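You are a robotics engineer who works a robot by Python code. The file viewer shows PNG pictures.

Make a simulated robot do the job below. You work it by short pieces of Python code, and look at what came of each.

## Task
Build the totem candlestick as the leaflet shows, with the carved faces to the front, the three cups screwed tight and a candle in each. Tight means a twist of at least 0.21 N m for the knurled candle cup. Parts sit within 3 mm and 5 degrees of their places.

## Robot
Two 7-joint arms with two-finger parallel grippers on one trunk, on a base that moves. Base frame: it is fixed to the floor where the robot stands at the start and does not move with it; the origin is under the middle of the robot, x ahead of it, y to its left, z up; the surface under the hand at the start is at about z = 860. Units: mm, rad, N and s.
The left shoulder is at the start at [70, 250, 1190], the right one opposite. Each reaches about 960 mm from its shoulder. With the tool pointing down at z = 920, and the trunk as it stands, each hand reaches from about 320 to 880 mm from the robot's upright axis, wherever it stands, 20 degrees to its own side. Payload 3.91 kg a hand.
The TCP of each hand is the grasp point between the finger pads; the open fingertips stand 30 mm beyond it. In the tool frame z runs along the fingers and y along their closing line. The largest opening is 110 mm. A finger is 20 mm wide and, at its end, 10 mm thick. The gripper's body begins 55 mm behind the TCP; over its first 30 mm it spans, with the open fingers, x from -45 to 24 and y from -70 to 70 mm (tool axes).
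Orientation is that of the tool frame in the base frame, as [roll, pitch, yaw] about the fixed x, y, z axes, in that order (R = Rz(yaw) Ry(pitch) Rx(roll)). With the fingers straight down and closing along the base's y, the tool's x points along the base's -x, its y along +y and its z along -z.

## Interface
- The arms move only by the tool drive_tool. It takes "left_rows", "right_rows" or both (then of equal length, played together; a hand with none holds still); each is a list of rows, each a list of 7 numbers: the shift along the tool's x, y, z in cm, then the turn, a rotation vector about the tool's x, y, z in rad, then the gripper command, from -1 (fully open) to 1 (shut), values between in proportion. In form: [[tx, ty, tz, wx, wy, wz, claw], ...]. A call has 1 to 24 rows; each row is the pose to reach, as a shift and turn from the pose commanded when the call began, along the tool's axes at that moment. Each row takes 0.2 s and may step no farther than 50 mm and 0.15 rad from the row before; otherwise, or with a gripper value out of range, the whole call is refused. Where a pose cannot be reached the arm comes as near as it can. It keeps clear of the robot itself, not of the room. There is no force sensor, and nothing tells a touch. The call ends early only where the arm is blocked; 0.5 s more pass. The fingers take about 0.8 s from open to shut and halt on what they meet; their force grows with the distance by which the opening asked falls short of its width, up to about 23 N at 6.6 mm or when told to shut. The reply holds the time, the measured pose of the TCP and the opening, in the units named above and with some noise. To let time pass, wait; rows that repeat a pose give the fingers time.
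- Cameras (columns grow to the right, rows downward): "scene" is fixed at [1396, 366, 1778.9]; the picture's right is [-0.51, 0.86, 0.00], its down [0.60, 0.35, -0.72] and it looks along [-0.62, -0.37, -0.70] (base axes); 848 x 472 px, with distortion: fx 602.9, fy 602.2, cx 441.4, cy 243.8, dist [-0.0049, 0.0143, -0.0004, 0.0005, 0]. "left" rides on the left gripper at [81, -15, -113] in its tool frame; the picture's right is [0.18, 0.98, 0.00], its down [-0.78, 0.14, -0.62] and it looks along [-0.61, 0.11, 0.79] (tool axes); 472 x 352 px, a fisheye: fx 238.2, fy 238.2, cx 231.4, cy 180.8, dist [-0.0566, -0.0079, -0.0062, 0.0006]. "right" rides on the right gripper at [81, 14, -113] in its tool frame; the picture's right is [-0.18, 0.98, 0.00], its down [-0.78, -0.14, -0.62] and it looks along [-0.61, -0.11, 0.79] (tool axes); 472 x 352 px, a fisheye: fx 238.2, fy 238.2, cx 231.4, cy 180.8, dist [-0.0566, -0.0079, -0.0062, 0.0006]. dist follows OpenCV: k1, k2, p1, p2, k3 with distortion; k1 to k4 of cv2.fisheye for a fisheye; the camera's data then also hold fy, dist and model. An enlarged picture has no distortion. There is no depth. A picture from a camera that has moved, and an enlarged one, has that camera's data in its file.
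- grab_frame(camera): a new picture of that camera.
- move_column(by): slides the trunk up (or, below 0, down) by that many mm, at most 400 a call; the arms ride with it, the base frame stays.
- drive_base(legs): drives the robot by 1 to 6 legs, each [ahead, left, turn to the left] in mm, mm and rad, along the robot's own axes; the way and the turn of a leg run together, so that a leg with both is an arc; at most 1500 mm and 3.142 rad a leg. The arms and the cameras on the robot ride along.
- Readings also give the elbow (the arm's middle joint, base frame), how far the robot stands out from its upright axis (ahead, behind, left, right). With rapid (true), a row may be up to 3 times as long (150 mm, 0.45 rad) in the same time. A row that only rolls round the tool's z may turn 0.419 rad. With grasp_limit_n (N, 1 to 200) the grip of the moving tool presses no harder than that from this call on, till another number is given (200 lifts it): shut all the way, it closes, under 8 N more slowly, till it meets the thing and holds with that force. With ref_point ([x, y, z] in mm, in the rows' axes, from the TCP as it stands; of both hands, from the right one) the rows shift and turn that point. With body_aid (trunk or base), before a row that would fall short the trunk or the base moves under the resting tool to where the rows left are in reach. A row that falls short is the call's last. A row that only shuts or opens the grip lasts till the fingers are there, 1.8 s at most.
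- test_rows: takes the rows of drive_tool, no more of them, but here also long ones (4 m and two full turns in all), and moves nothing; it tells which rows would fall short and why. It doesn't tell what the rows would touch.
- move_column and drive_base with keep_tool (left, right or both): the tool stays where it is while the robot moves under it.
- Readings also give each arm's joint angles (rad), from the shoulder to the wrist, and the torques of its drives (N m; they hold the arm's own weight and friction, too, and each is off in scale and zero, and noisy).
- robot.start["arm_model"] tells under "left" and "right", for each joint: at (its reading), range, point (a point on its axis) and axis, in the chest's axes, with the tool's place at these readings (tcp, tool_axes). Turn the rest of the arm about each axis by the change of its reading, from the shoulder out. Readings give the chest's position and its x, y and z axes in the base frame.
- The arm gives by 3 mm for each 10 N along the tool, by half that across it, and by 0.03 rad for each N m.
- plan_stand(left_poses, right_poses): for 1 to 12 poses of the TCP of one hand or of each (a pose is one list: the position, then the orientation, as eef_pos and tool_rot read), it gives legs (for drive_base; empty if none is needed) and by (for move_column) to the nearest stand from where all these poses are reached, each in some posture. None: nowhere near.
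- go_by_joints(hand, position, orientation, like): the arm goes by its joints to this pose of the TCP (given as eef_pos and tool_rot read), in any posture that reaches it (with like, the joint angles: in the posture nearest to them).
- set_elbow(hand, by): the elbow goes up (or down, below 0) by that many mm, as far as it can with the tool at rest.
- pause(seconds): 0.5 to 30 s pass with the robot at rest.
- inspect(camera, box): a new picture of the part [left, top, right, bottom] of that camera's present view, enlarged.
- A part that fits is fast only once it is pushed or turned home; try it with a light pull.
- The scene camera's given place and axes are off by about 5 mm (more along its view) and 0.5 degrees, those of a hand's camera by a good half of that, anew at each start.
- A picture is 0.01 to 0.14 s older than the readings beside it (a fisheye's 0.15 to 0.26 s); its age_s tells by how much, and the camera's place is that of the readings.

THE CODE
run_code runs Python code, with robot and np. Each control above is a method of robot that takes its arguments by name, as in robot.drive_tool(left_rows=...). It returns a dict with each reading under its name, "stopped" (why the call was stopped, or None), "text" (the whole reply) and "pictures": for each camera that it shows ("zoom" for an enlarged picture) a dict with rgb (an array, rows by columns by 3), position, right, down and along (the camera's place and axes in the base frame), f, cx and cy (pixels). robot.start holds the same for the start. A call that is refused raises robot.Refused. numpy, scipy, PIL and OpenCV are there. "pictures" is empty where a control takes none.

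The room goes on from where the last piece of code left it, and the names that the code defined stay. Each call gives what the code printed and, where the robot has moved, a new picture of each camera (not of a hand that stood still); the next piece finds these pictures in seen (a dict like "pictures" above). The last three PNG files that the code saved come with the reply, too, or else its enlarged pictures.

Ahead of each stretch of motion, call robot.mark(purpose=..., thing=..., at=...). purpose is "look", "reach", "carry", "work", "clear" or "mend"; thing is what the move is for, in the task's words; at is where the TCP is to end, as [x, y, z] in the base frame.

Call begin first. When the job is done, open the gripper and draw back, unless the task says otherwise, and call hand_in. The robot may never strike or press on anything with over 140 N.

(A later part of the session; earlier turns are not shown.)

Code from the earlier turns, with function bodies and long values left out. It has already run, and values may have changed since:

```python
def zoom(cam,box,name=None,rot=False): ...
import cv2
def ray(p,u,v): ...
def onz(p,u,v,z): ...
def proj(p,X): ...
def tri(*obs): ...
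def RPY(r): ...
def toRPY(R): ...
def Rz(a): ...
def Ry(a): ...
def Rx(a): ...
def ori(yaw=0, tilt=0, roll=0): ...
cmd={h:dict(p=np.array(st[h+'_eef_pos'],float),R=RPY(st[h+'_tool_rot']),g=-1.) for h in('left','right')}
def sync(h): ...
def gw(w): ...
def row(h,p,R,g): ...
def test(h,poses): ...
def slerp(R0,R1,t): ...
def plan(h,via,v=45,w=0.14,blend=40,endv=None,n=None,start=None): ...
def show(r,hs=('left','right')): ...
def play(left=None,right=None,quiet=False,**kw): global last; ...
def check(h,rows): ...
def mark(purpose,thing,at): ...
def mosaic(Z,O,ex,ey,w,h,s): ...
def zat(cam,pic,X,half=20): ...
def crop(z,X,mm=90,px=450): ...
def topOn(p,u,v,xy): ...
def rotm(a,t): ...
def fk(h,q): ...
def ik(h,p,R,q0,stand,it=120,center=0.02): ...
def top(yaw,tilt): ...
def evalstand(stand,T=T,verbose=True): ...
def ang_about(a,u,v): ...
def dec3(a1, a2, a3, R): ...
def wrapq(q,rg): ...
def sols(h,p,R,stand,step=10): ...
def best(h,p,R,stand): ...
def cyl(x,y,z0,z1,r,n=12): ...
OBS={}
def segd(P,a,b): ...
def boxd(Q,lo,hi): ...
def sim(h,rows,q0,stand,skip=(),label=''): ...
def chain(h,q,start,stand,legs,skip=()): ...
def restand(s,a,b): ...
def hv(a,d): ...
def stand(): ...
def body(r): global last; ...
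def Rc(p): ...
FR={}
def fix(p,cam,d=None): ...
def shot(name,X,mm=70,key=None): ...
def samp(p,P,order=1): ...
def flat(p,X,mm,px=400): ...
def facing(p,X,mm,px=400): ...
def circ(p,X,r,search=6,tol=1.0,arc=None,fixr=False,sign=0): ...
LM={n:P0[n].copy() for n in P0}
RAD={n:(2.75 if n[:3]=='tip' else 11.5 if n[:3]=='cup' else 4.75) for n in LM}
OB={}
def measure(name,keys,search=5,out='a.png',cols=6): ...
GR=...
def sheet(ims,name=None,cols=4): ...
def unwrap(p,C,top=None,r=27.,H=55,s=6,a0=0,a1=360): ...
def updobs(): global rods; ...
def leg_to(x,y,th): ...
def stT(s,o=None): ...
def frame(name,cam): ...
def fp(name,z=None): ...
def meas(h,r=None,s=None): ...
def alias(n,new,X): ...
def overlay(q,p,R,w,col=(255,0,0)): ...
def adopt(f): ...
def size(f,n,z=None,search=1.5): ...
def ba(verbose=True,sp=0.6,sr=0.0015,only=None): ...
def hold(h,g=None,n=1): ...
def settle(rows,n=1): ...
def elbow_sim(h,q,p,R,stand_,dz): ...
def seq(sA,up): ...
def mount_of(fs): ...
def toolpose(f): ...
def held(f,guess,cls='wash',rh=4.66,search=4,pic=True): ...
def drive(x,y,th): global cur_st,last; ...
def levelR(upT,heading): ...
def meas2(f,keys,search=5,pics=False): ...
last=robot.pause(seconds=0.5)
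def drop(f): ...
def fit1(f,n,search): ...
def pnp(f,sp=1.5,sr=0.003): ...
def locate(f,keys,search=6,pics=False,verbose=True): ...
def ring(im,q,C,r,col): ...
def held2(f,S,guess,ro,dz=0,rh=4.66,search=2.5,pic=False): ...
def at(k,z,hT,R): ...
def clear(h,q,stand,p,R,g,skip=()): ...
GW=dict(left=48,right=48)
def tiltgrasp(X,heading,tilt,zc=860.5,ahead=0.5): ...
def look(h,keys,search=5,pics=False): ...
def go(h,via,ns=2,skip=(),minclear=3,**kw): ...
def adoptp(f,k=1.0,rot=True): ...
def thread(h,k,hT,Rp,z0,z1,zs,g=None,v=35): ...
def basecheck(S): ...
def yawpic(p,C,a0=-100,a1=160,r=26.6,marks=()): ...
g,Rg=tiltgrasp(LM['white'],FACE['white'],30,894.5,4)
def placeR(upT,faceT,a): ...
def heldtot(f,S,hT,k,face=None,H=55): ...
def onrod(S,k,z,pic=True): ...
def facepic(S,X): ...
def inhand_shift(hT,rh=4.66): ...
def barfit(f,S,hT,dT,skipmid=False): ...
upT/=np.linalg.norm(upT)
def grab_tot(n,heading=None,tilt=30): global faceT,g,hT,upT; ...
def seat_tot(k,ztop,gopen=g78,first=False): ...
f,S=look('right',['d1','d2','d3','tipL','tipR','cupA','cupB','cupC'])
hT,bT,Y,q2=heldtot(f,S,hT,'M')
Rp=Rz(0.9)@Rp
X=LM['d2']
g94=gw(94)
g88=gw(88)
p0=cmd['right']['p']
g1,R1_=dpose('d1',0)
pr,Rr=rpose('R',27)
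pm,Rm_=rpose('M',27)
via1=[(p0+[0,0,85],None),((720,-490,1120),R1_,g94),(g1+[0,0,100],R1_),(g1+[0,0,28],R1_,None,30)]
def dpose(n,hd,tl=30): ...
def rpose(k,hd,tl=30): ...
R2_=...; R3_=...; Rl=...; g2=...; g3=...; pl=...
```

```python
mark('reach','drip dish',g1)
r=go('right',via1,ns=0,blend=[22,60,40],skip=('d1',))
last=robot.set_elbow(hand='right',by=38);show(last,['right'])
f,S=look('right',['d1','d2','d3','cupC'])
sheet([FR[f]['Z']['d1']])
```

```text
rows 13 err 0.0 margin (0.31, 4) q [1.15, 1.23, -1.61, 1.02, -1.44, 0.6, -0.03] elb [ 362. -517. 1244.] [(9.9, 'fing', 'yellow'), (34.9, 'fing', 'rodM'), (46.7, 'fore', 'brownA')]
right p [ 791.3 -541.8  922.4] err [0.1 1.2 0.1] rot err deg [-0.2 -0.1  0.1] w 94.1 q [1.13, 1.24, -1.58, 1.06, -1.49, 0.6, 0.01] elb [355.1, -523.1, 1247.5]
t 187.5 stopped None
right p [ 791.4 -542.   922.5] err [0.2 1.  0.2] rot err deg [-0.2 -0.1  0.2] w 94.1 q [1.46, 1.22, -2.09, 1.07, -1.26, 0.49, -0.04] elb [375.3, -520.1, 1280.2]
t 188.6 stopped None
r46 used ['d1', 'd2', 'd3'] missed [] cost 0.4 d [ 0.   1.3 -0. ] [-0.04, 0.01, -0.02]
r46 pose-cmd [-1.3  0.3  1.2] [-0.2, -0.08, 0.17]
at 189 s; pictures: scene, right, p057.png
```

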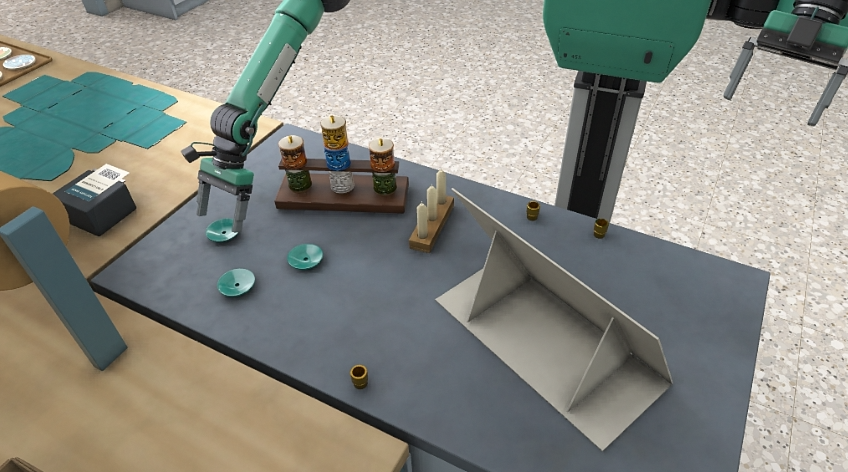

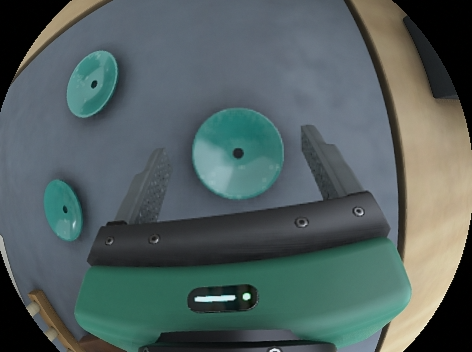

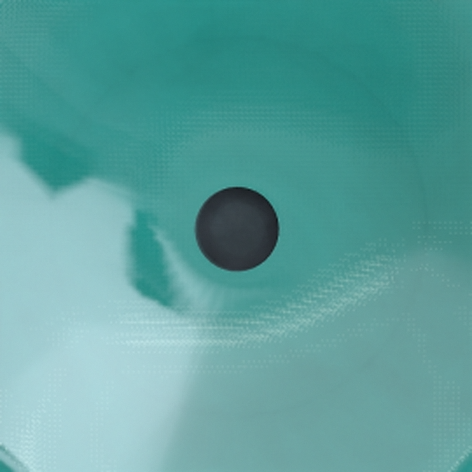

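```python
adoptp(f,0.7);drop(f)
def grab_dish(n,hd,tl):
    global upT,hT,g
    g,Rg=dpose(n,hd,tl);OBS.pop(n)
    rows=plan('right',[(g,Rg)],v=15)+[(g,Rg,cmd['right']['g']),(g,Rg,1.)]
    sim('right',rows[:-1],last['right_joint angles'],stand())
    r=play(right=rows,grasp_limit_n=11)
    assert 69<r['right_gripper_width']<75.5
    frame('tmp','right');pg,Rgm=toolpose('tmp');upT=Rgm.T@[0,0,1]
    hT=Rg.T@(LM[n]-g);hT[1]=-0.3
def helddish(f,S,hT,k):
    p,R=toolpose(f);X=p+R@hT;zq=shot(f,X,100);q=fp(f,zq);q2=fp(S,shot(S,X,110))
    Cr,rr,e,shr,imr=circ(q,X+[0,0,9.2],36.83,2.5,tol=1);C,r,e,sh,im=circ(fp(f,shot(f,X,30)),X,4.66,2.5,tol=0.3)
    C2,r2,e2,sh2,im2=circ(q2,X,4.66,4,tol=0.3);Cs,rs,e2,shs,ims_=circ(q2,X+[0,0,9.2],36.83,4,tol=.6)
    Yr,d=tri((q,*proj(q,Cr)),(q2,*proj(q2,Cs)));Y,d2=tri((q,*proj(q,C)),(q2,*proj(q2,C2)));T_=LM['tip'+k]
    print('rim',Yr-T_,'miss %.2f r %.2f %.2f (%.2f %.2f)'%(d[0],rr,rs,shr,shs));print('hole',Y-T_,'miss %.2f r %.2f %.2f (%.2f %.2f)'%(d2[0],r,r2,sh,sh2),'tool',R.T@(Y-p))
    c=crop(fp(f,shot(f,X,30)),Y,18,300);i1=c['rgb'].copy();ring(i1,c,Y,4.66,(255,0,0));ring(i1,c,T_-[0,0,1.5],4,(0,0,255));ring(i1,c,T_,2.97,(0,0,255))
    sheet([i1,imr,im2,ims_,facing(q2,Y,100,300)['rgb']],cols=5)
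    return R.T@(Y-p)
grab_dish('d1',0,30)
Rp=levelR(upT,27);tz=LM['tipR'][2];tgt=at('R',tz+5+9,hT,Rp)
mark('carry','drip dish',at('R',1019.6,hT,Rp))
r=go('right',[(g+[-10,0,170],None,None,42),(tgt+[45,-20,36],Rp),(tgt+[0,0,30],Rp),(tgt,Rp,None,18)],blend=[70,22,14])
f,S=look('right',['d2','d3','tipM','tipL','cupA','cupB','cupC'])
hT=helddish(f,S,hT,'R')
```

```text
rows 4 err 0.0 margin (0.5, 3) q [1.35, 1.16, -2.04, 0.97, -1.14, 0.46, -0.14] elb [ 388. -501. 1260.] [(27.7, 'fore', 'brownA'), (34.3, 'fore', 'rodR'), (57.1, 'body', 'plate')]
right p [ 792.7 -542.2  894.9] err [1.5 0.8 0.6] rot err deg [ 0.   0.  -0.3] w 69.9 q [1.37, 1.18, -2.05, 1.0, -1.19, 0.45, -0.09] elb [384.3, -510.1, 1263.9]
t 191.4 stopped None
 rows 11 err 0.0 margin (0.48, 3) q [1.89, 1.83, -2.0, 1.8, -1.51, 0.97, -0.32] elb [ 153. -583. 1273.] [(19.1, 'fing', 'yellow'), (26.8, 'fing', 'brownA'), (34.5, 'fing', 'rodR')]
right p [ 601.9 -485.  1070.3] err [ 0.1 -1.2 -1.4] rot err deg [ 0.3 -0.  -0.3] w 69.8 q [1.86, 1.83, -1.97, 1.82, -1.51, 0.98, -0.31] elb [149.5, -585.2, 1269.8]
t 194.2 stopped None
r47 used ['d2', 'tipM', 'tipL', 'cupA'] missed [] cost 1.4 d [ 1.  -0.4  1.9] [-0.1, -0.0, -0.01]
r47 pose-cmd [ 1.1 -0.7 -1.7] [0.22, 0.07, -0.28]
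rim [ 0.5 -0.6 19.7] miss 0.27 r 36.86 37.26 (0.90 0.65)
hole [ 0.7 -0.6 13.3] miss 0.24 r 4.49 4.64 (0.78 0.95) tool [-6.1 -0.5 28.7]
at 194 s; pictures: scene, right, p058.png
```

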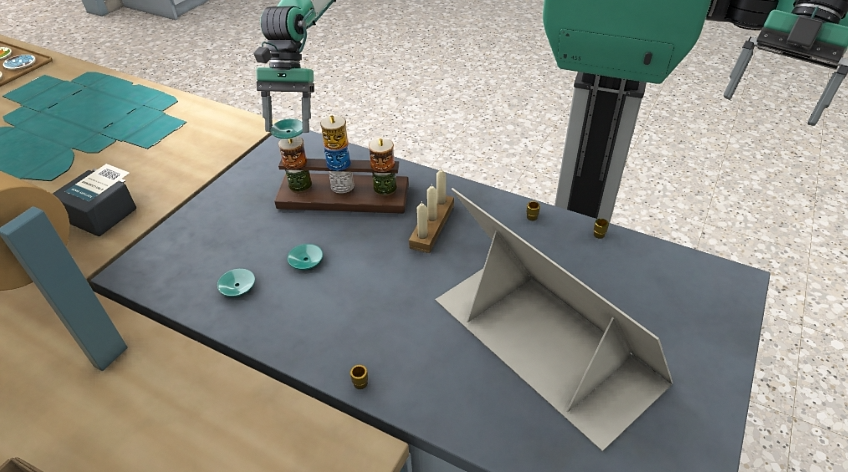

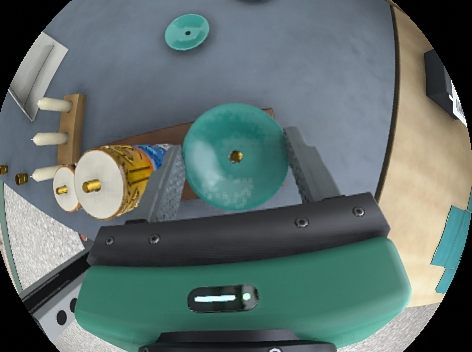

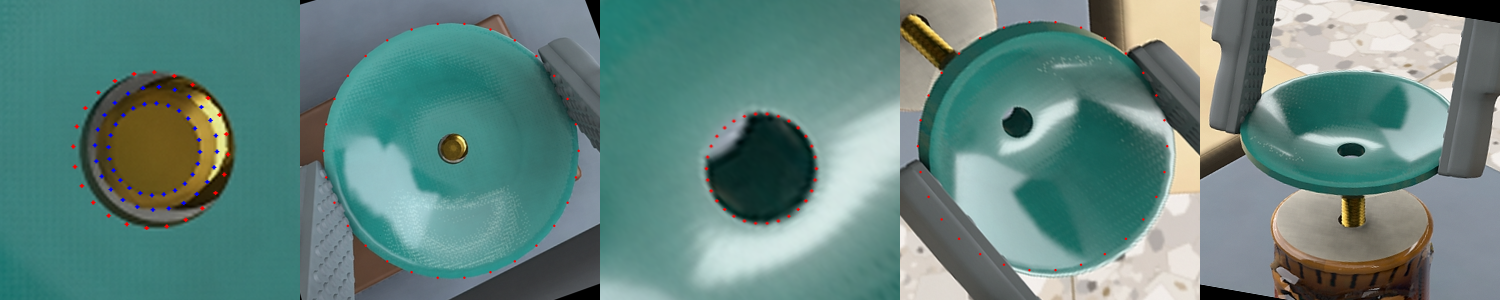

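```python
adoptp(f,0.7)
def seat_dish(k):
    tz=LM['tip'+k][2];z0=(cmd['right']['p']+Rp@hT)[2]
    zs=[z for z in(11,8.5,6,3,-1,-5,-8.6,-8.6,-8.6) if tz+z<z0-1]
    rows=[(at(k,tz+z,hT,Rp),Rp,1.) for z in zs];sim('right',rows,last['right_joint angles'],stand())
    r=play(right=rows)
    frame('tmp','right');p,R=toolpose('tmp');X=p+R@hT;q=fp('tmp',shot('tmp',X,100))
    C,rr,e,sh,im=circ(q,X+[0,0,9.2],36.83,2.5,tol=1.5);print('in hand',(C-X)[:2],round(rr,2),round(sh,2),'pose-cmd',p-cmd['right']['p'])
    assert np.linalg.norm((C-X)[:2])<1.5 and abs(rr-36.85)<0.6
    r=play(right=hold('right',g88))
    frame('Sx','scene');X=np.array([*LM['tip'+k][:2],tz-9.3]);q=fp('Sx',shot('Sx',X,120))
    C,rr,e,sh,im=circ(q,X+[0,0,9.2],36.83,2.5,tol=.3);print('rim off',(C-X)[:2],round(rr,2),round(sh,2))
    sheet([facing(q,X,110,600)['rgb'],im])
    OBS['dish'+k]=cyl(*X[:2],X[2]+5,X[2]+9.5,37,36)
seat_dish('R')
```

```text
rows 9 err 0.0 margin (0.54, 3) q [1.85, 1.82, -2.02, 1.79, -1.51, 0.91, -0.33] elb [ 157. -583. 1274.] [(7.5, 'fing', 'brownA'), (18.9, 'fing', 'yellow'), (25.1, 'fing', 'blue')]
right p [ 603.3 -483.7 1048.4] err [1.2 0.2 0.3] rot err deg [-0.  -0.   0.2] w 69.8 q [1.93, 1.83, -2.09, 1.81, -1.54, 0.92, -0.32] elb [152.0, -583.1, 1268.4]
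t 196.0 stopped None
in hand [ 0.2 -0.3] 36.6 0.93 pose-cmd [ 1.1 -0.3  1.2]
right p [ 603.1 -484.  1048.1] err [ 1.  -0.1 -0. ] rot err deg [0.  0.2 0.1] w 88.0 q [1.93, 1.83, -2.09, 1.81, -1.54, 0.92, -0.33] elb [152.0, -583.1, 1268.4]
t 196.6 stopped None
rim off [1.2 0.1] 36.75 0.86
at 197 s; pictures: scene, right, p059.png
```

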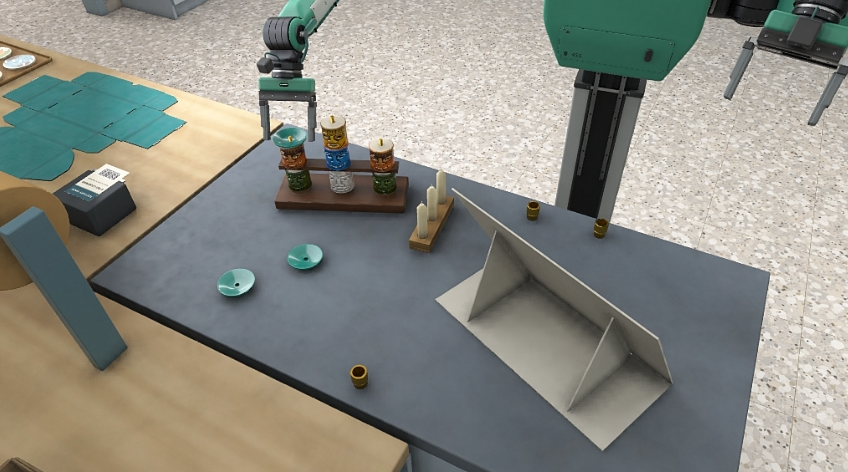

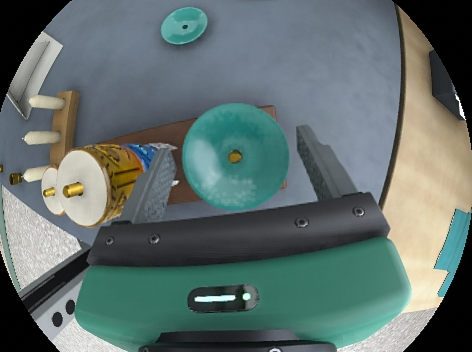

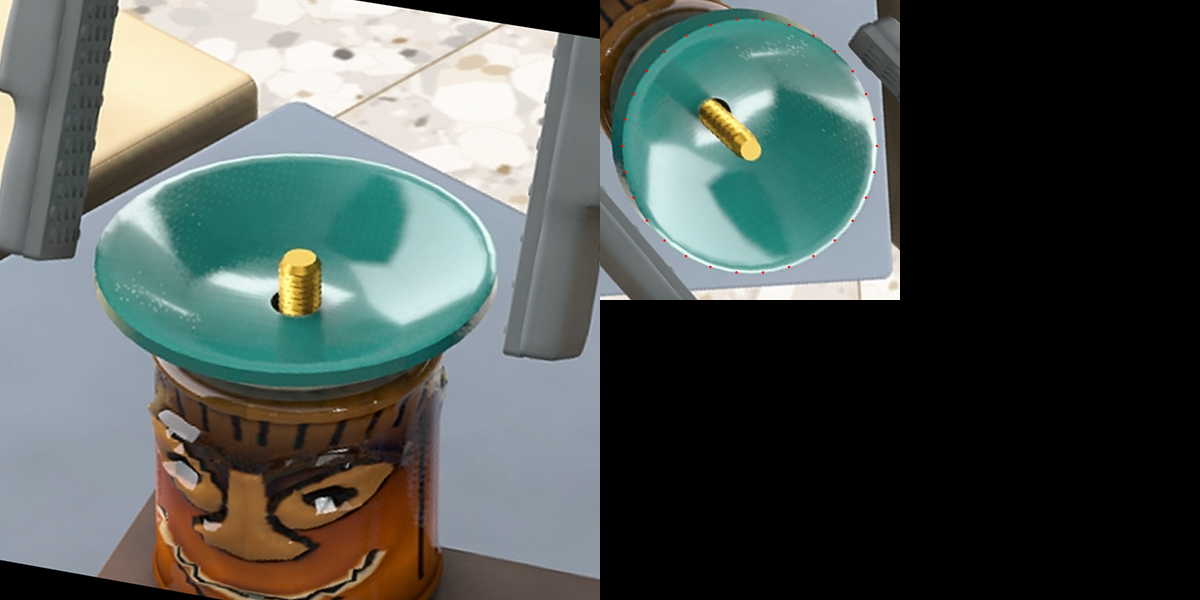

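```python
p0=cmd['right']['p'];g2,R2_=dpose('d2',10,12)
via=[(p0+[0,0,60],None),((740,-440,1100),R2_,g94),(g2+[0,0,110],R2_),(g2+[0,0,28],R2_,None,30)]
q,s=chain('right',last['right_joint angles'],cmd['right'],stand(),[('d2',via),('down',[(g2,None)])],skip=('d2',))
mark('reach','drip dish',g2)
r=go('right',via,blend=[22,60,40],skip=('d2',))
f,S=look('right',['d2','d3','cupC','tipL','tipM'])
sheet([FR[f]['Z']['d2']])
```

```text
d2 rows 11 err 0.0 margin (0.44, 3) q [1.55, 1.02, -2.12, 1.3, -1.49, 0.83, 0.32] elb [ 436. -462. 1297.] [(11.7, 'fing', 'yellow'), (12.5, 'fing', 'dishR'), (28.6, 'fing', 'brownA')]
down rows 1 err 0.0 margin (0.44, 3) q [1.5, 0.99, -2.12, 1.26, -1.48, 0.78, 0.31] elb [ 443. -454. 1284.] [(34.1, 'fore', 'yellow'), (36.5, 'fore', 'rodM'), (68.4, 'fing', 'd3')]
 rows 11 err 0.0 margin (0.44, 3) q [1.55, 1.02, -2.12, 1.3, -1.49, 0.83, 0.32] elb [ 436. -462. 1297.] [(11.7, 'fing', 'yellow'), (12.4, 'fing', 'dishR'), (28.5, 'fing', 'brownA')]
right p [ 770.4 -332.   924.1] err [0.3 1.7 1.4] rot err deg [ 0.1 -0.3 -0.1] w 93.3 q [1.57, 1.04, -2.1, 1.35, -1.53, 0.85, 0.36] elb [432.1, -473.2, 1294.9]
t 199.4 stopped None
r48 used ['d2', 'cupC'] missed [] cost 2.3 d [-0.3  1.   2.5] [-0.15, 0.11, 0.04]
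r48 pose-cmd [-1.   1.3 -0.9] [-0.01, -0.04, -0.1]
at 199 s; pictures: scene, right, p060.png
```

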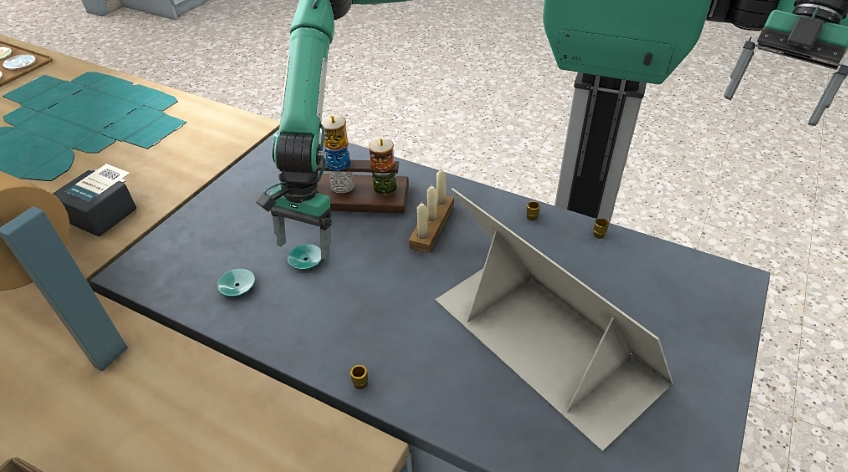

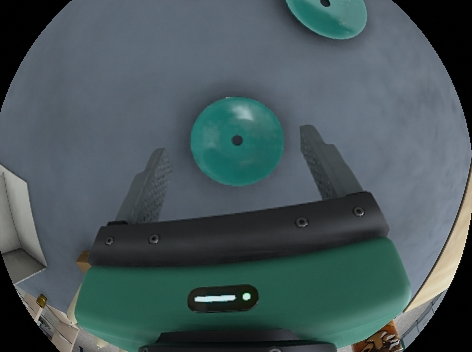

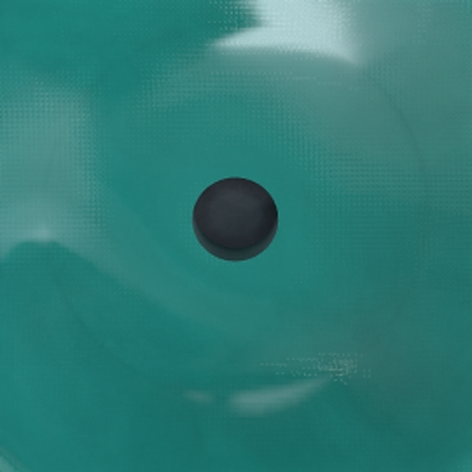

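```python
adoptp(f,0.7);drop(f)
grab_dish('d2',10,12)
Rp=levelR(upT,27);tz=LM['tipL'][2];tgt=at('L',tz+5+9,hT,Rp)
mark('carry','drip dish',at('L',1019.6,hT,Rp))
r=go('right',[(g+[-10,15,170],None,None,42),(tgt+[55,35,36],Rp),(tgt+[0,0,30],Rp),(tgt,Rp,None,18)],blend=[70,28,14])
f,S=look('right',['d3','tipM','tipR','cupA','cupB','cupC'])
hT=helddish(f,S,hT,'L')
```

```text
rows 4 err 0.0 margin (0.47, 3) q [1.5, 1.0, -2.1, 1.27, -1.5, 0.8, 0.32] elb [ 440. -457. 1278.] [(31.9, 'fore', 'yellow'), (33.8, 'fore', 'rodM'), (68.4, 'fing', 'd3')]
right p [ 772.7 -334.   895.3] err [ 2.6 -0.3  0.6] rot err deg [0.1 0.2 0.2] w 72.9 q [1.51, 1.01, -2.09, 1.3, -1.51, 0.81, 0.33] elb [439.5, -464.5, 1280.3]
t 201.9 stopped None
 rows 12 err 0.0 margin (0.24, 4) q [1.95, 1.67, -2.08, 2.27, -1.75, 1.3, 0.36] elb [ 216. -578. 1287.] [(18.0, 'fing', 'yellow'), (26.9, 'fing', 'brownB'), (34.8, 'fing', 'rodL')]
right p [ 516.9 -302.6 1073.5] err [0.6 0.9 1.4] rot err deg [ 0.  -0.2 -0.2] w 73.1 q [1.83, 1.66, -1.96, 2.29, -1.76, 1.29, 0.38] elb [218.9, -582.6, 1294.3]
t 205.0 stopped None
r49 used ['tipM', 'tipR', 'cupA', 'cupB'] missed [] cost 0.8 d [-0.2  1.7 -0.3] [0.01, 0.03, 0.02]
r49 pose-cmd [-0.6  0.4  1.4] [0.02, -0.2, -0.12]
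rim [-1.3  0.1 22.7] miss 0.03 r 36.27 36.63 (0.88 0.91)
hole [-1.5 -0.1 13.5] miss 0.03 r 4.62 4.65 (1.00 0.99) tool [-4.6 -0.3 30.9]
at 205 s; pictures: scene, right, p061.png
```

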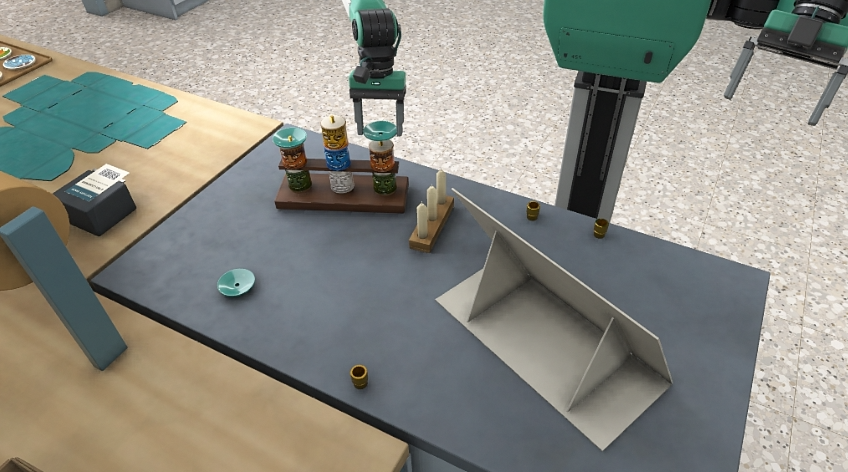

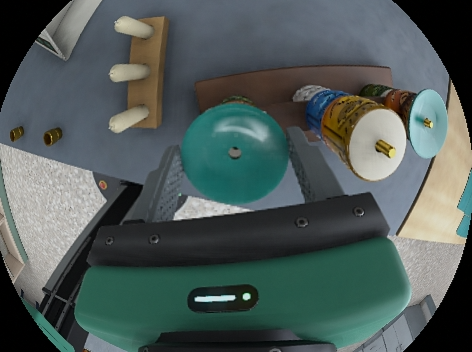

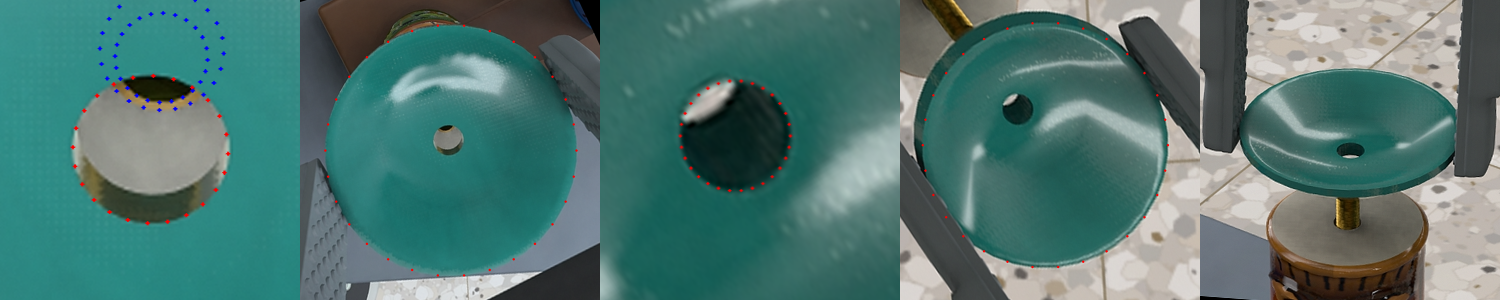

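```python
adoptp(f,0.7)
seat_dish('L')
```

```text
rows 9 err 0.0 margin (0.25, 4) q [1.79, 1.65, -2.0, 2.25, -1.79, 1.22, 0.38] elb [ 221. -577. 1296.] [(9.3, 'fing', 'brownB'), (17.9, 'fing', 'yellow'), (24.7, 'fing', 'blue')]
right p [ 518.1 -304.2 1052.1] err [ 0.8 -1.2  0.7] rot err deg [ 0.  -0.1  0.4] w 73.1 q [1.78, 1.65, -1.99, 2.27, -1.79, 1.23, 0.38] elb [220.6, -583.2, 1292.7]
t 206.9 stopped None
in hand [0.1 0.1] 36.82 0.9 pose-cmd [ 2.4 -0.6  0.6]
right p [ 519.5 -305.3 1050.5] err [ 2.2 -2.3 -0.9] rot err deg [ 0.1 -0.   0.4] w 88.2 q [1.78, 1.65, -1.98, 2.27, -1.79, 1.23, 0.37] elb [218.7, -583.7, 1294.4]
t 207.5 stopped None
rim off [1.1 0.1] 36.8 0.96
at 208 s; pictures: scene, right, p062.png
```

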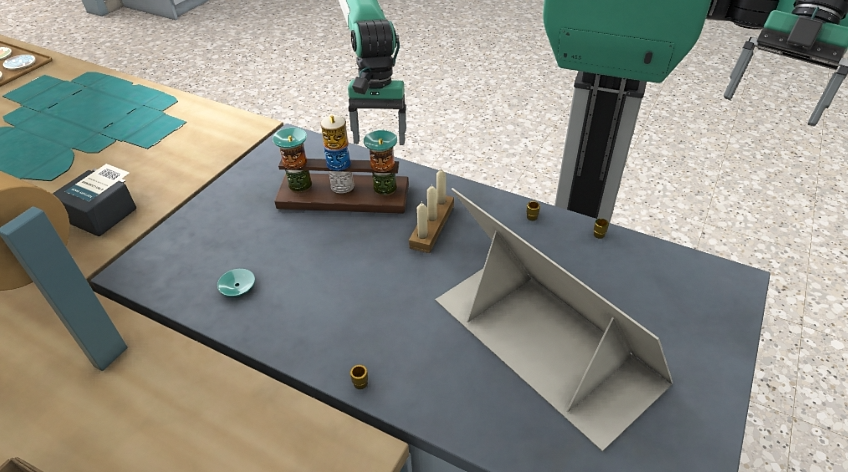

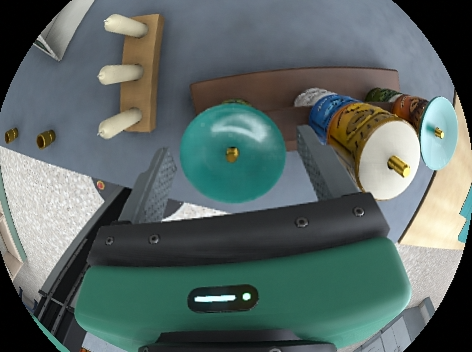

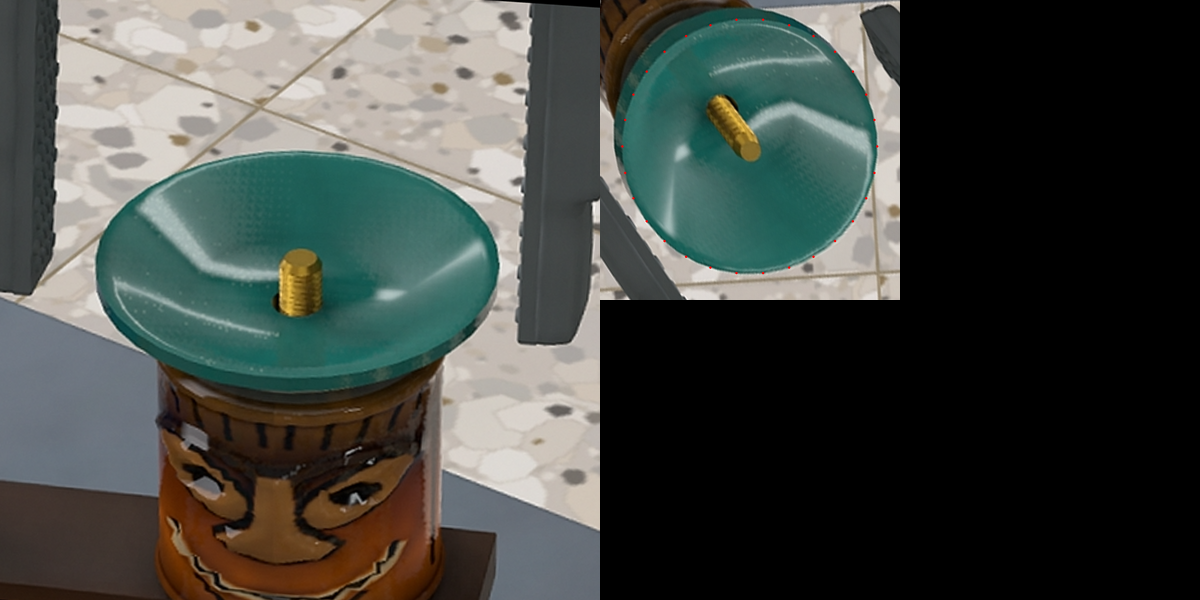

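```python
p0=cmd['right']['p'];g3,R3_=dpose('d3',-25)
via=[(p0+[0,0,70],None),((700,-280,1130),top(-5,25),g94),(g3+[0,0,110],R3_),(g3+[0,0,28],R3_,None,30)]
q,s=chain('right',last['right_joint angles'],cmd['right'],stand(),[('d3',via),('down',[(g3,None)])],skip=('d3',))
mark('reach','drip dish',g3)
r=go('right',via,blend=[25,60,40],skip=('d3',))
f,S=look('right',['d3','cupC'])
sheet([FR[f]['Z']['d3']])
```

```text
d3 rows 15 err 0.0 margin (0.25, 4) q [1.38, 0.84, -1.94, 0.86, -1.78, 0.72, 0.92] elb [ 476. -407. 1248.] [(10.5, 'fing', 'yellow'), (15.0, 'fing', 'dishL'), (31.2, 'fing', 'brownB')]
down rows 1 err 0.0 margin (0.63, 3) q [1.33, 0.81, -1.93, 0.8, -1.76, 0.68, 0.9] elb [ 480. -396. 1231.] [(34.2, 'fore', 'rodM'), (34.9, 'fore', 'yellow'), (75.8, 'fore', 'dishR')]
 rows 15 err 0.0 margin (0.25, 4) q [1.38, 0.84, -1.94, 0.86, -1.78, 0.72, 0.92] elb [ 476. -407. 1248.] [(10.5, 'fing', 'yellow'), (15.0, 'fing', 'dishL'), (31.2, 'fing', 'brownB')]
right p [ 894.5 -401.5  920. ] err [ 2.1  0.7 -2.3] rot err deg [0.1 0.2 0.2] w 94.2 q [1.4, 0.84, -1.98, 0.88, -1.77, 0.7, 0.94] elb [475.1, -411.0, 1257.2]
t 211.0 stopped None
r50 used ['d3', 'cupC'] missed [] cost 1.3 d [ 1.4  1.4 -0.6] [-0.08, 0.0, 0.1]
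r50 pose-cmd [ 1.   0.1 -1.4] [0.13, 0.17, 0.13]
at 211 s; pictures: scene, right, p063.png
```

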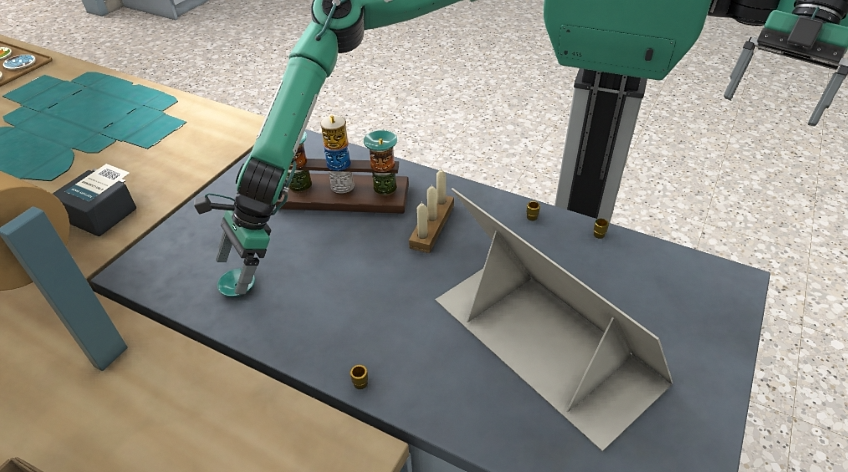

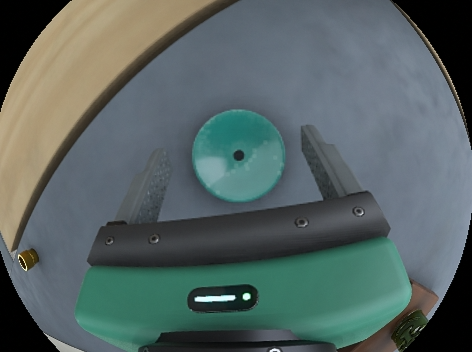

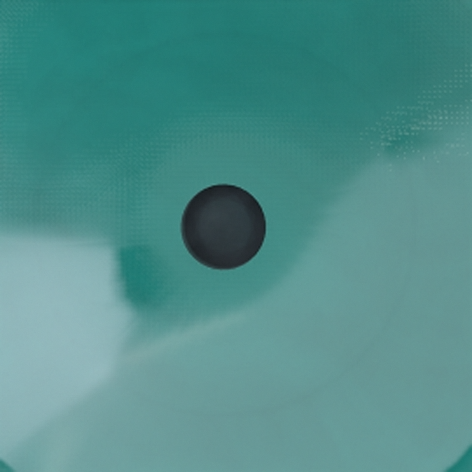

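```python
adoptp(f,0.7);drop(f)
grab_dish('d3',-25,30)
Rp=levelR(upT,15);tz=LM['tipM'][2];tgt=at('M',tz+5+9,hT,Rp)
mark('carry','drip dish',at('M',1074.6,hT,Rp))
r=go('right',[(g+[-15,0,150],None,None,42),(tgt+[85,0,36],Rp),(tgt+[0,0,30],Rp),(tgt,Rp,None,18)],blend=[70,35,14])
f,S=look('right',['tipL','tipR','cupA','cupB','cupC'])
hT=helddish(f,S,hT,'M')
```

```text
rows 4 err 0.0 margin (0.59, 3) q [1.32, 0.79, -1.97, 0.78, -1.73, 0.66, 0.9] elb [ 482. -391. 1236.] [(38.2, 'fore', 'rodM'), (38.3, 'fore', 'yellow'), (79.0, 'fore', 'dishR')]
right p [ 894.3 -400.5  893.6] err [ 1.9  1.7 -0.7] rot err deg [0.  0.1 0.3] w 70.0 q [1.34, 0.81, -1.97, 0.82, -1.77, 0.67, 0.94] elb [482.2, -400.7, 1239.7]
t 213.8 stopped None
 rows 14 err 0.0 margin (0.34, 4) q [1.92, 1.89, -1.91, 2.18, -1.8, 1.12, 0.28] elb [ 133. -582. 1272.] [(26.8, 'fing', 'yellow'), (34.5, 'fing', 'rodM'), (69.0, 'fing', 'dishL')]
right p [ 556.2 -393.  1127.8] err [0.7 0.1 1.1] rot err deg [-0.2 -0.2  0.2] w 70.0 q [1.88, 1.89, -1.85, 2.2, -1.79, 1.13, 0.29] elb [133.8, -584.8, 1271.2]
t 217.3 stopped None
r51 used ['tipR', 'cupA', 'cupB'] missed ['tipL'] cost 0.7 d [ 0.1  1.5 -0. ] [-0.08, -0.0, 0.05]
r51 pose-cmd [0.5 0.3 0.5] [-0.14, -0.05, 0.19]
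rim [-0.1  0.2 23. ] miss 0.05 r 36.73 36.38 (0.92 0.64)
hole [-0.1  0.2 14.3] miss 0.12 r 4.52 4.64 (0.83 0.97) tool [-7.  -0.5 29.5]
at 217 s; pictures: scene, right, p064.png
```

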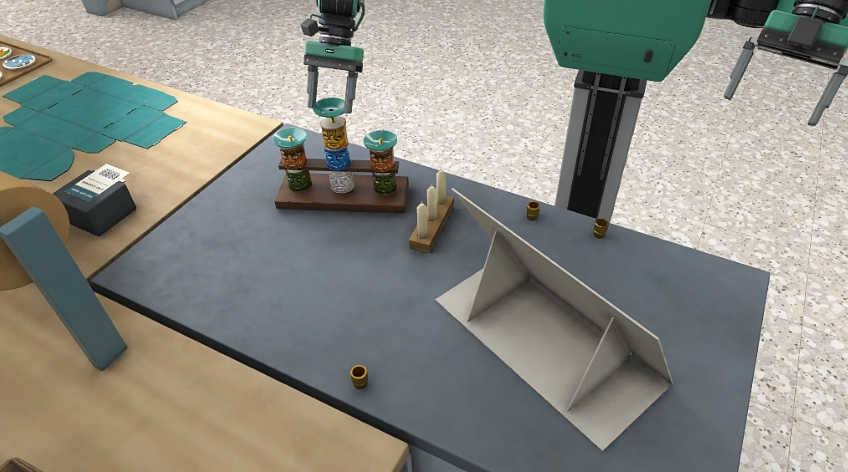

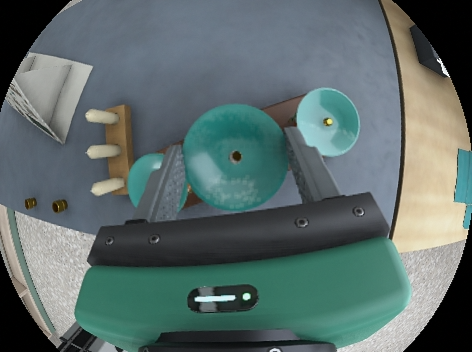

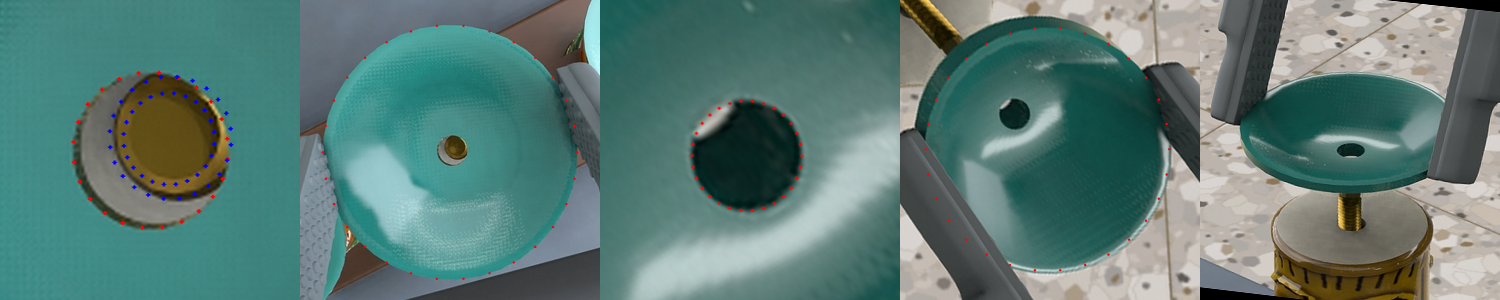

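```python
adoptp(f,0.7)
seat_dish('M')
ims=[]
for n in GR['cup']:
    X=LM[n]-[0,0,18];q=fp('Sx',shot('Sx',X,60));c=facing(q,X,56,560);im=c['rgb'].copy()
    ring(im,c,LM[n],14.2,(255,0,0));ring(im,c,LM[n]-[0,0,22],14.2,(0,255,0));ring(im,c,LM[n]-[0,0,37],12,(0,255,255));ims.append(im);print(n,LM[n],fit1('Sx',n,2)[:4]);OB.pop(('Sx',n),0)
sheet(ims)
```

```text
rows 9 err 0.0 margin (0.34, 4) q [1.85, 1.88, -1.91, 2.17, -1.82, 1.07, 0.29] elb [ 133. -582. 1272.] [(8.1, 'fing', 'yellow'), (32.2, 'fing', 'rodM'), (47.9, 'fing', 'dishL')]
right p [ 556.1 -393.  1105.4] err [0.  0.1 1.1] rot err deg [-0.2 -0.2  0.2] w 70.0 q [1.84, 1.89, -1.89, 2.19, -1.83, 1.06, 0.3] elb [129.8, -583.9, 1275.7]
t 219.2 stopped None
in hand [0. 0.] 36.74 0.93 pose-cmd [-0.6  0.6  0.7]
right p [ 556.  -393.  1105.4] err [-0.1  0.1  1.1] rot err deg [-0.2 -0.1  0.3] w 87.9 q [1.84, 1.89, -1.89, 2.19, -1.83, 1.06, 0.3] elb [131.1, -584.9, 1276.0]
t 219.8 stopped None
rim off [0.1 1.3] 36.82 0.94
cupA [405.1  23.8 897.4] (np.True_, array([-0.,  0.,  0.]), np.float64(10.950630291611132), 0.9916666666666667)
cupB [383.8 176.  897.4] (np.True_, array([-0., -0.,  0.]), np.float64(10.951432639951511), 0.95)
cupC [960.5 -54.5 897.4] (np.True_, array([0., 0., 0.]), np.float64(10.955280729714088), 1.0)
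at 220 s; pictures: scene, right, p065.png, p066.png
```

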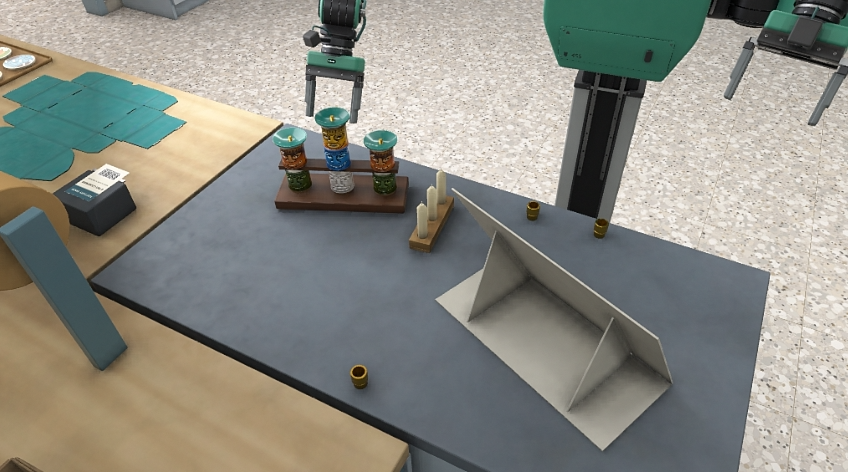

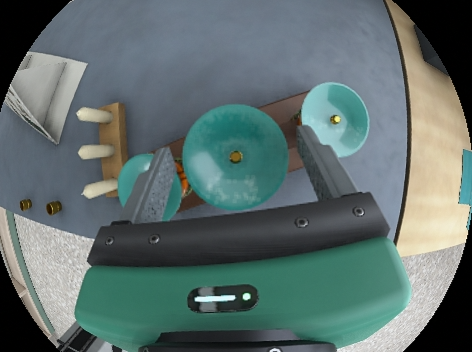

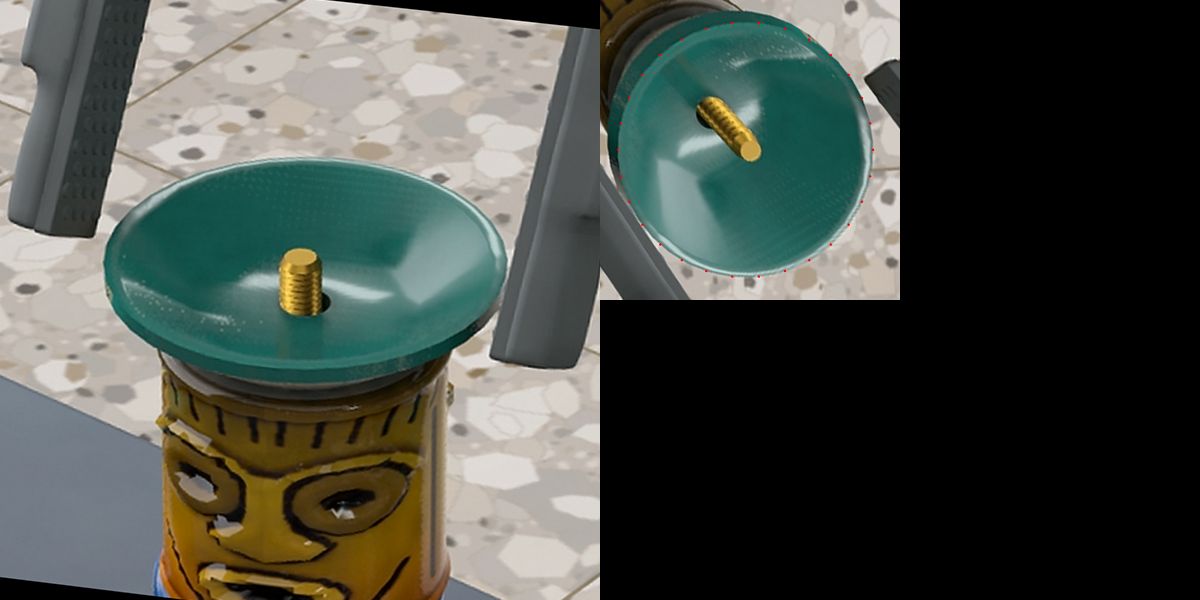

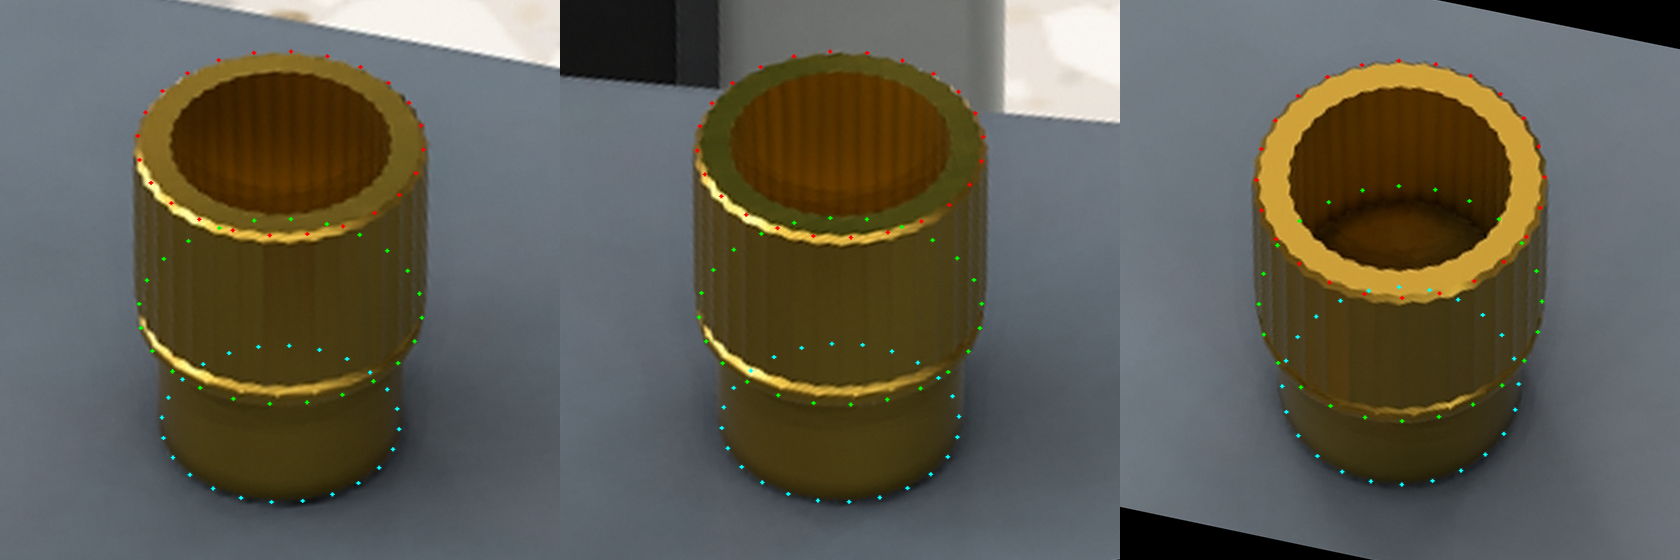

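```python
frame('rd','right');frame('Sd','scene')
for k in 'RML': LM['rim'+k]=LM['tip'+k]+[0,0,-0.4];RAD['rim'+k]=36.83
locate('rd',['tipR','tipM','cupA','cupB','cupC'],3)
def fit1(f,n,search):
    z=FR[f]['Z'].get(n) or shot(f,LM[n],110 if n[:3]=='rim' else 70 if n in GR['w']+GR['tot'] else 40,n)
    if z is None: return None
    p=fp(f,z);C,r,e,sh,im=circ(p,LM[n],RAD[n],search,tol=0.3 if n[:3]!='rim' else 1)
    ok=(sh>0.84 and abs(r-RAD[n])<0.06+0.025*RAD[n]) if n[:3]!='rim' else (sh>0.62 and abs(r-RAD[n])<0.6)
    cv2.putText(im,f+' '+n+('' if ok else ' NO'),(5,20),0,0.6,(255,255,0),2)
    if ok: d=Rc(p).T@(C-p['position']);OB[f,n]=d/np.linalg.norm(d)
    return ok,C-LM[n],r,sh,im
ims=[]
for k in 'RML':
    n='rim'+k;a=fit1('Sd',n,2.5);b=fit1('rd',n,2.5);print(n,a[:4],b[:4]);ims+=[a[4],b[4]]
    if a[0] and b[0]:
        X,d=tri(*[(fp(ff),*proj(fp(ff),LM[n]+o[1])) for ff,o in(('Sd',a),('rd',b))]);print('  ',X-LM['tip'+k],d);LM[n]=X
    elif a[0]: LM[n]=LM[n]+a[1]
drop('rd');drop('Sd');sheet(ims,cols=6)
GW['right']=28;g46=gw(48);g38=gw(39);p0=cmd['right']['p']
gc=LM['cupA']+[0,0,-19+30];Rcup=top(100,0);pr=LM['tipR']+[0,0,37+11]
viaC=[(p0+[0,0,50],None),((500,-170,1130),top(60,12),g46),(gc+[10,-20,100],Rcup),(gc+[0,0,30],Rcup,None,30)]
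chain('right',last['right_joint angles'],cmd['right'],stand(),[('cupA',viaC),('down',[(gc,None)]),('toR',[(gc+[10,-15,150],None,1),((520,-250,1200),top(140,0)),(pr+[-10,30,105],top(178,0)),(pr+[0,0,35],top(180,0)),(pr,None)])],skip=('cupA',));
```

```text
rd used ['tipR', 'tipM', 'cupA', 'cupB'] missed ['cupC'] cost 0.1 d [-0.   0.   0.1] [0.03, -0.01, 0.02]
rimR (np.True_, array([ 1., -0.,  0.]), np.float64(36.836424615492604), 0.925) (np.True_, array([ 0.5, -0.3,  0. ]), np.float64(36.78025540214343), 0.9416666666666667)
   [ 0.5 -0.5 -0.8] [0.018633429430799087, 0.018633429430893196]
rimM (np.True_, array([-0.2,  1. ,  0. ]), np.float64(36.80599536252399), 0.925) (np.True_, array([-0.6,  0.6,  0. ]), np.float64(36.72871980253983), 0.9916666666666667)
   [-0.6  0.7 -0.7] [0.0031640148526489377, 0.0031640148526211973]
rimL (np.True_, array([ 0.8, -0.2,  0. ]), np.float64(36.82666672208467), 0.95) (np.True_, array([ 0.5, -0.8,  0. ]), np.float64(36.94244007834572), 0.7916666666666666)
   [ 0.3 -0.6 -0.8] [0.04673665480026316, 0.04673665480023381]
cupA rows 16 err 0.0 margin (0.11, 4) q [1.46, 0.54, -2.03, 2.23, -1.98, 1.23, 0.24] elb [ 529. -300. 1260.] [(12.7, 'fing', 'dishM'), (28.9, 'fing', 'yellow'), (35.0, 'fing', 'rodM')]
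down rows 1 err 0.0 margin (0.33, 4) q [1.41, 0.53, -2.07, 2.19, -2.04, 1.2, 0.24] elb [ 527. -295. 1241.] [(108.2, 'fing', 'leaflet'), (110.1, 'upper', 'dishM'), (122.9, 'cam', 'cupB')]
toR rows 19 err 0.0 margin (0.12, 4) q [1.87, 1.56, -1.98, 1.66, -1.58, 1.46, -2.84] elb [ 253. -570. 1306.] [(20.9, 'fing', 'rodR'), (21.0, 'fing', 'dishR'), (31.8, 'fing', 'dishM')]
at 220 s; pictures: p067.png
```

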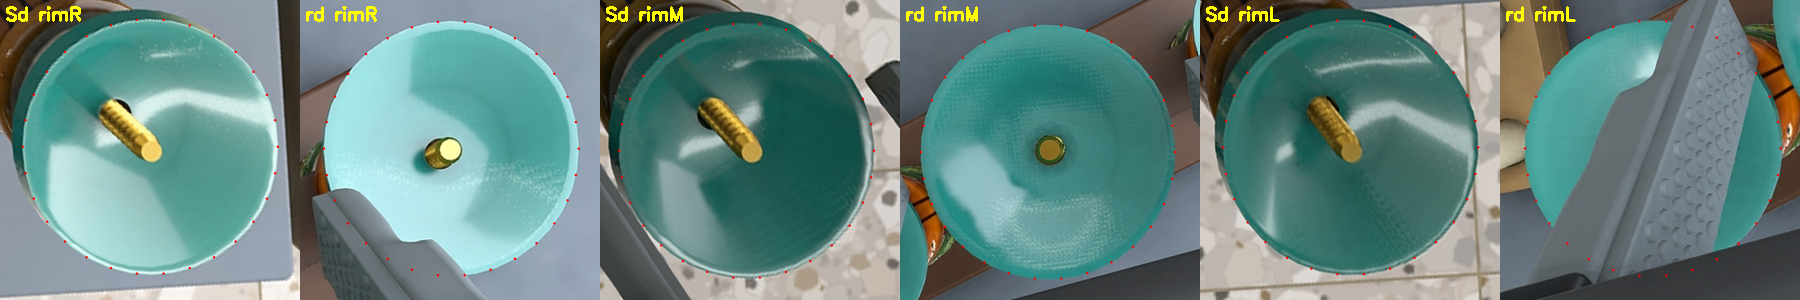

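```python
mark('reach','candle cup',gc)
r=go('right',viaC,blend=[22,70,40],skip=('cupA',))
f,S=look('right',['cupA','cupB','tipL','tipM'])
sheet([FR[f]['Z']['cupA']])
```

```text
rows 16 err 0.0 margin (0.11, 4) q [1.46, 0.54, -2.03, 2.23, -1.98, 1.23, 0.24] elb [ 529. -300. 1260.] [(12.7, 'fing', 'dishM'), (28.9, 'fing', 'yellow'), (35.0, 'fing', 'rodM')]
right p [406.2  24.  938.4] err [1.  0.3 0. ] rot err deg [-0.2 -0.2  0. ] w 48.3 q [1.46, 0.53, -2.04, 2.24, -2.0, 1.23, 0.27] elb [531.5, -297.3, 1262.6]
t 224.4 stopped None
r52 used ['cupA'] missed [] cost 0.1 d [-0.1  0.5  0.1] [-0.02, -0.0, -0.0]
r52 pose-cmd [1.5 0.4 0.4] [-0.18, -0.14, 0.0]
at 224 s; pictures: scene, right, p068.png
```

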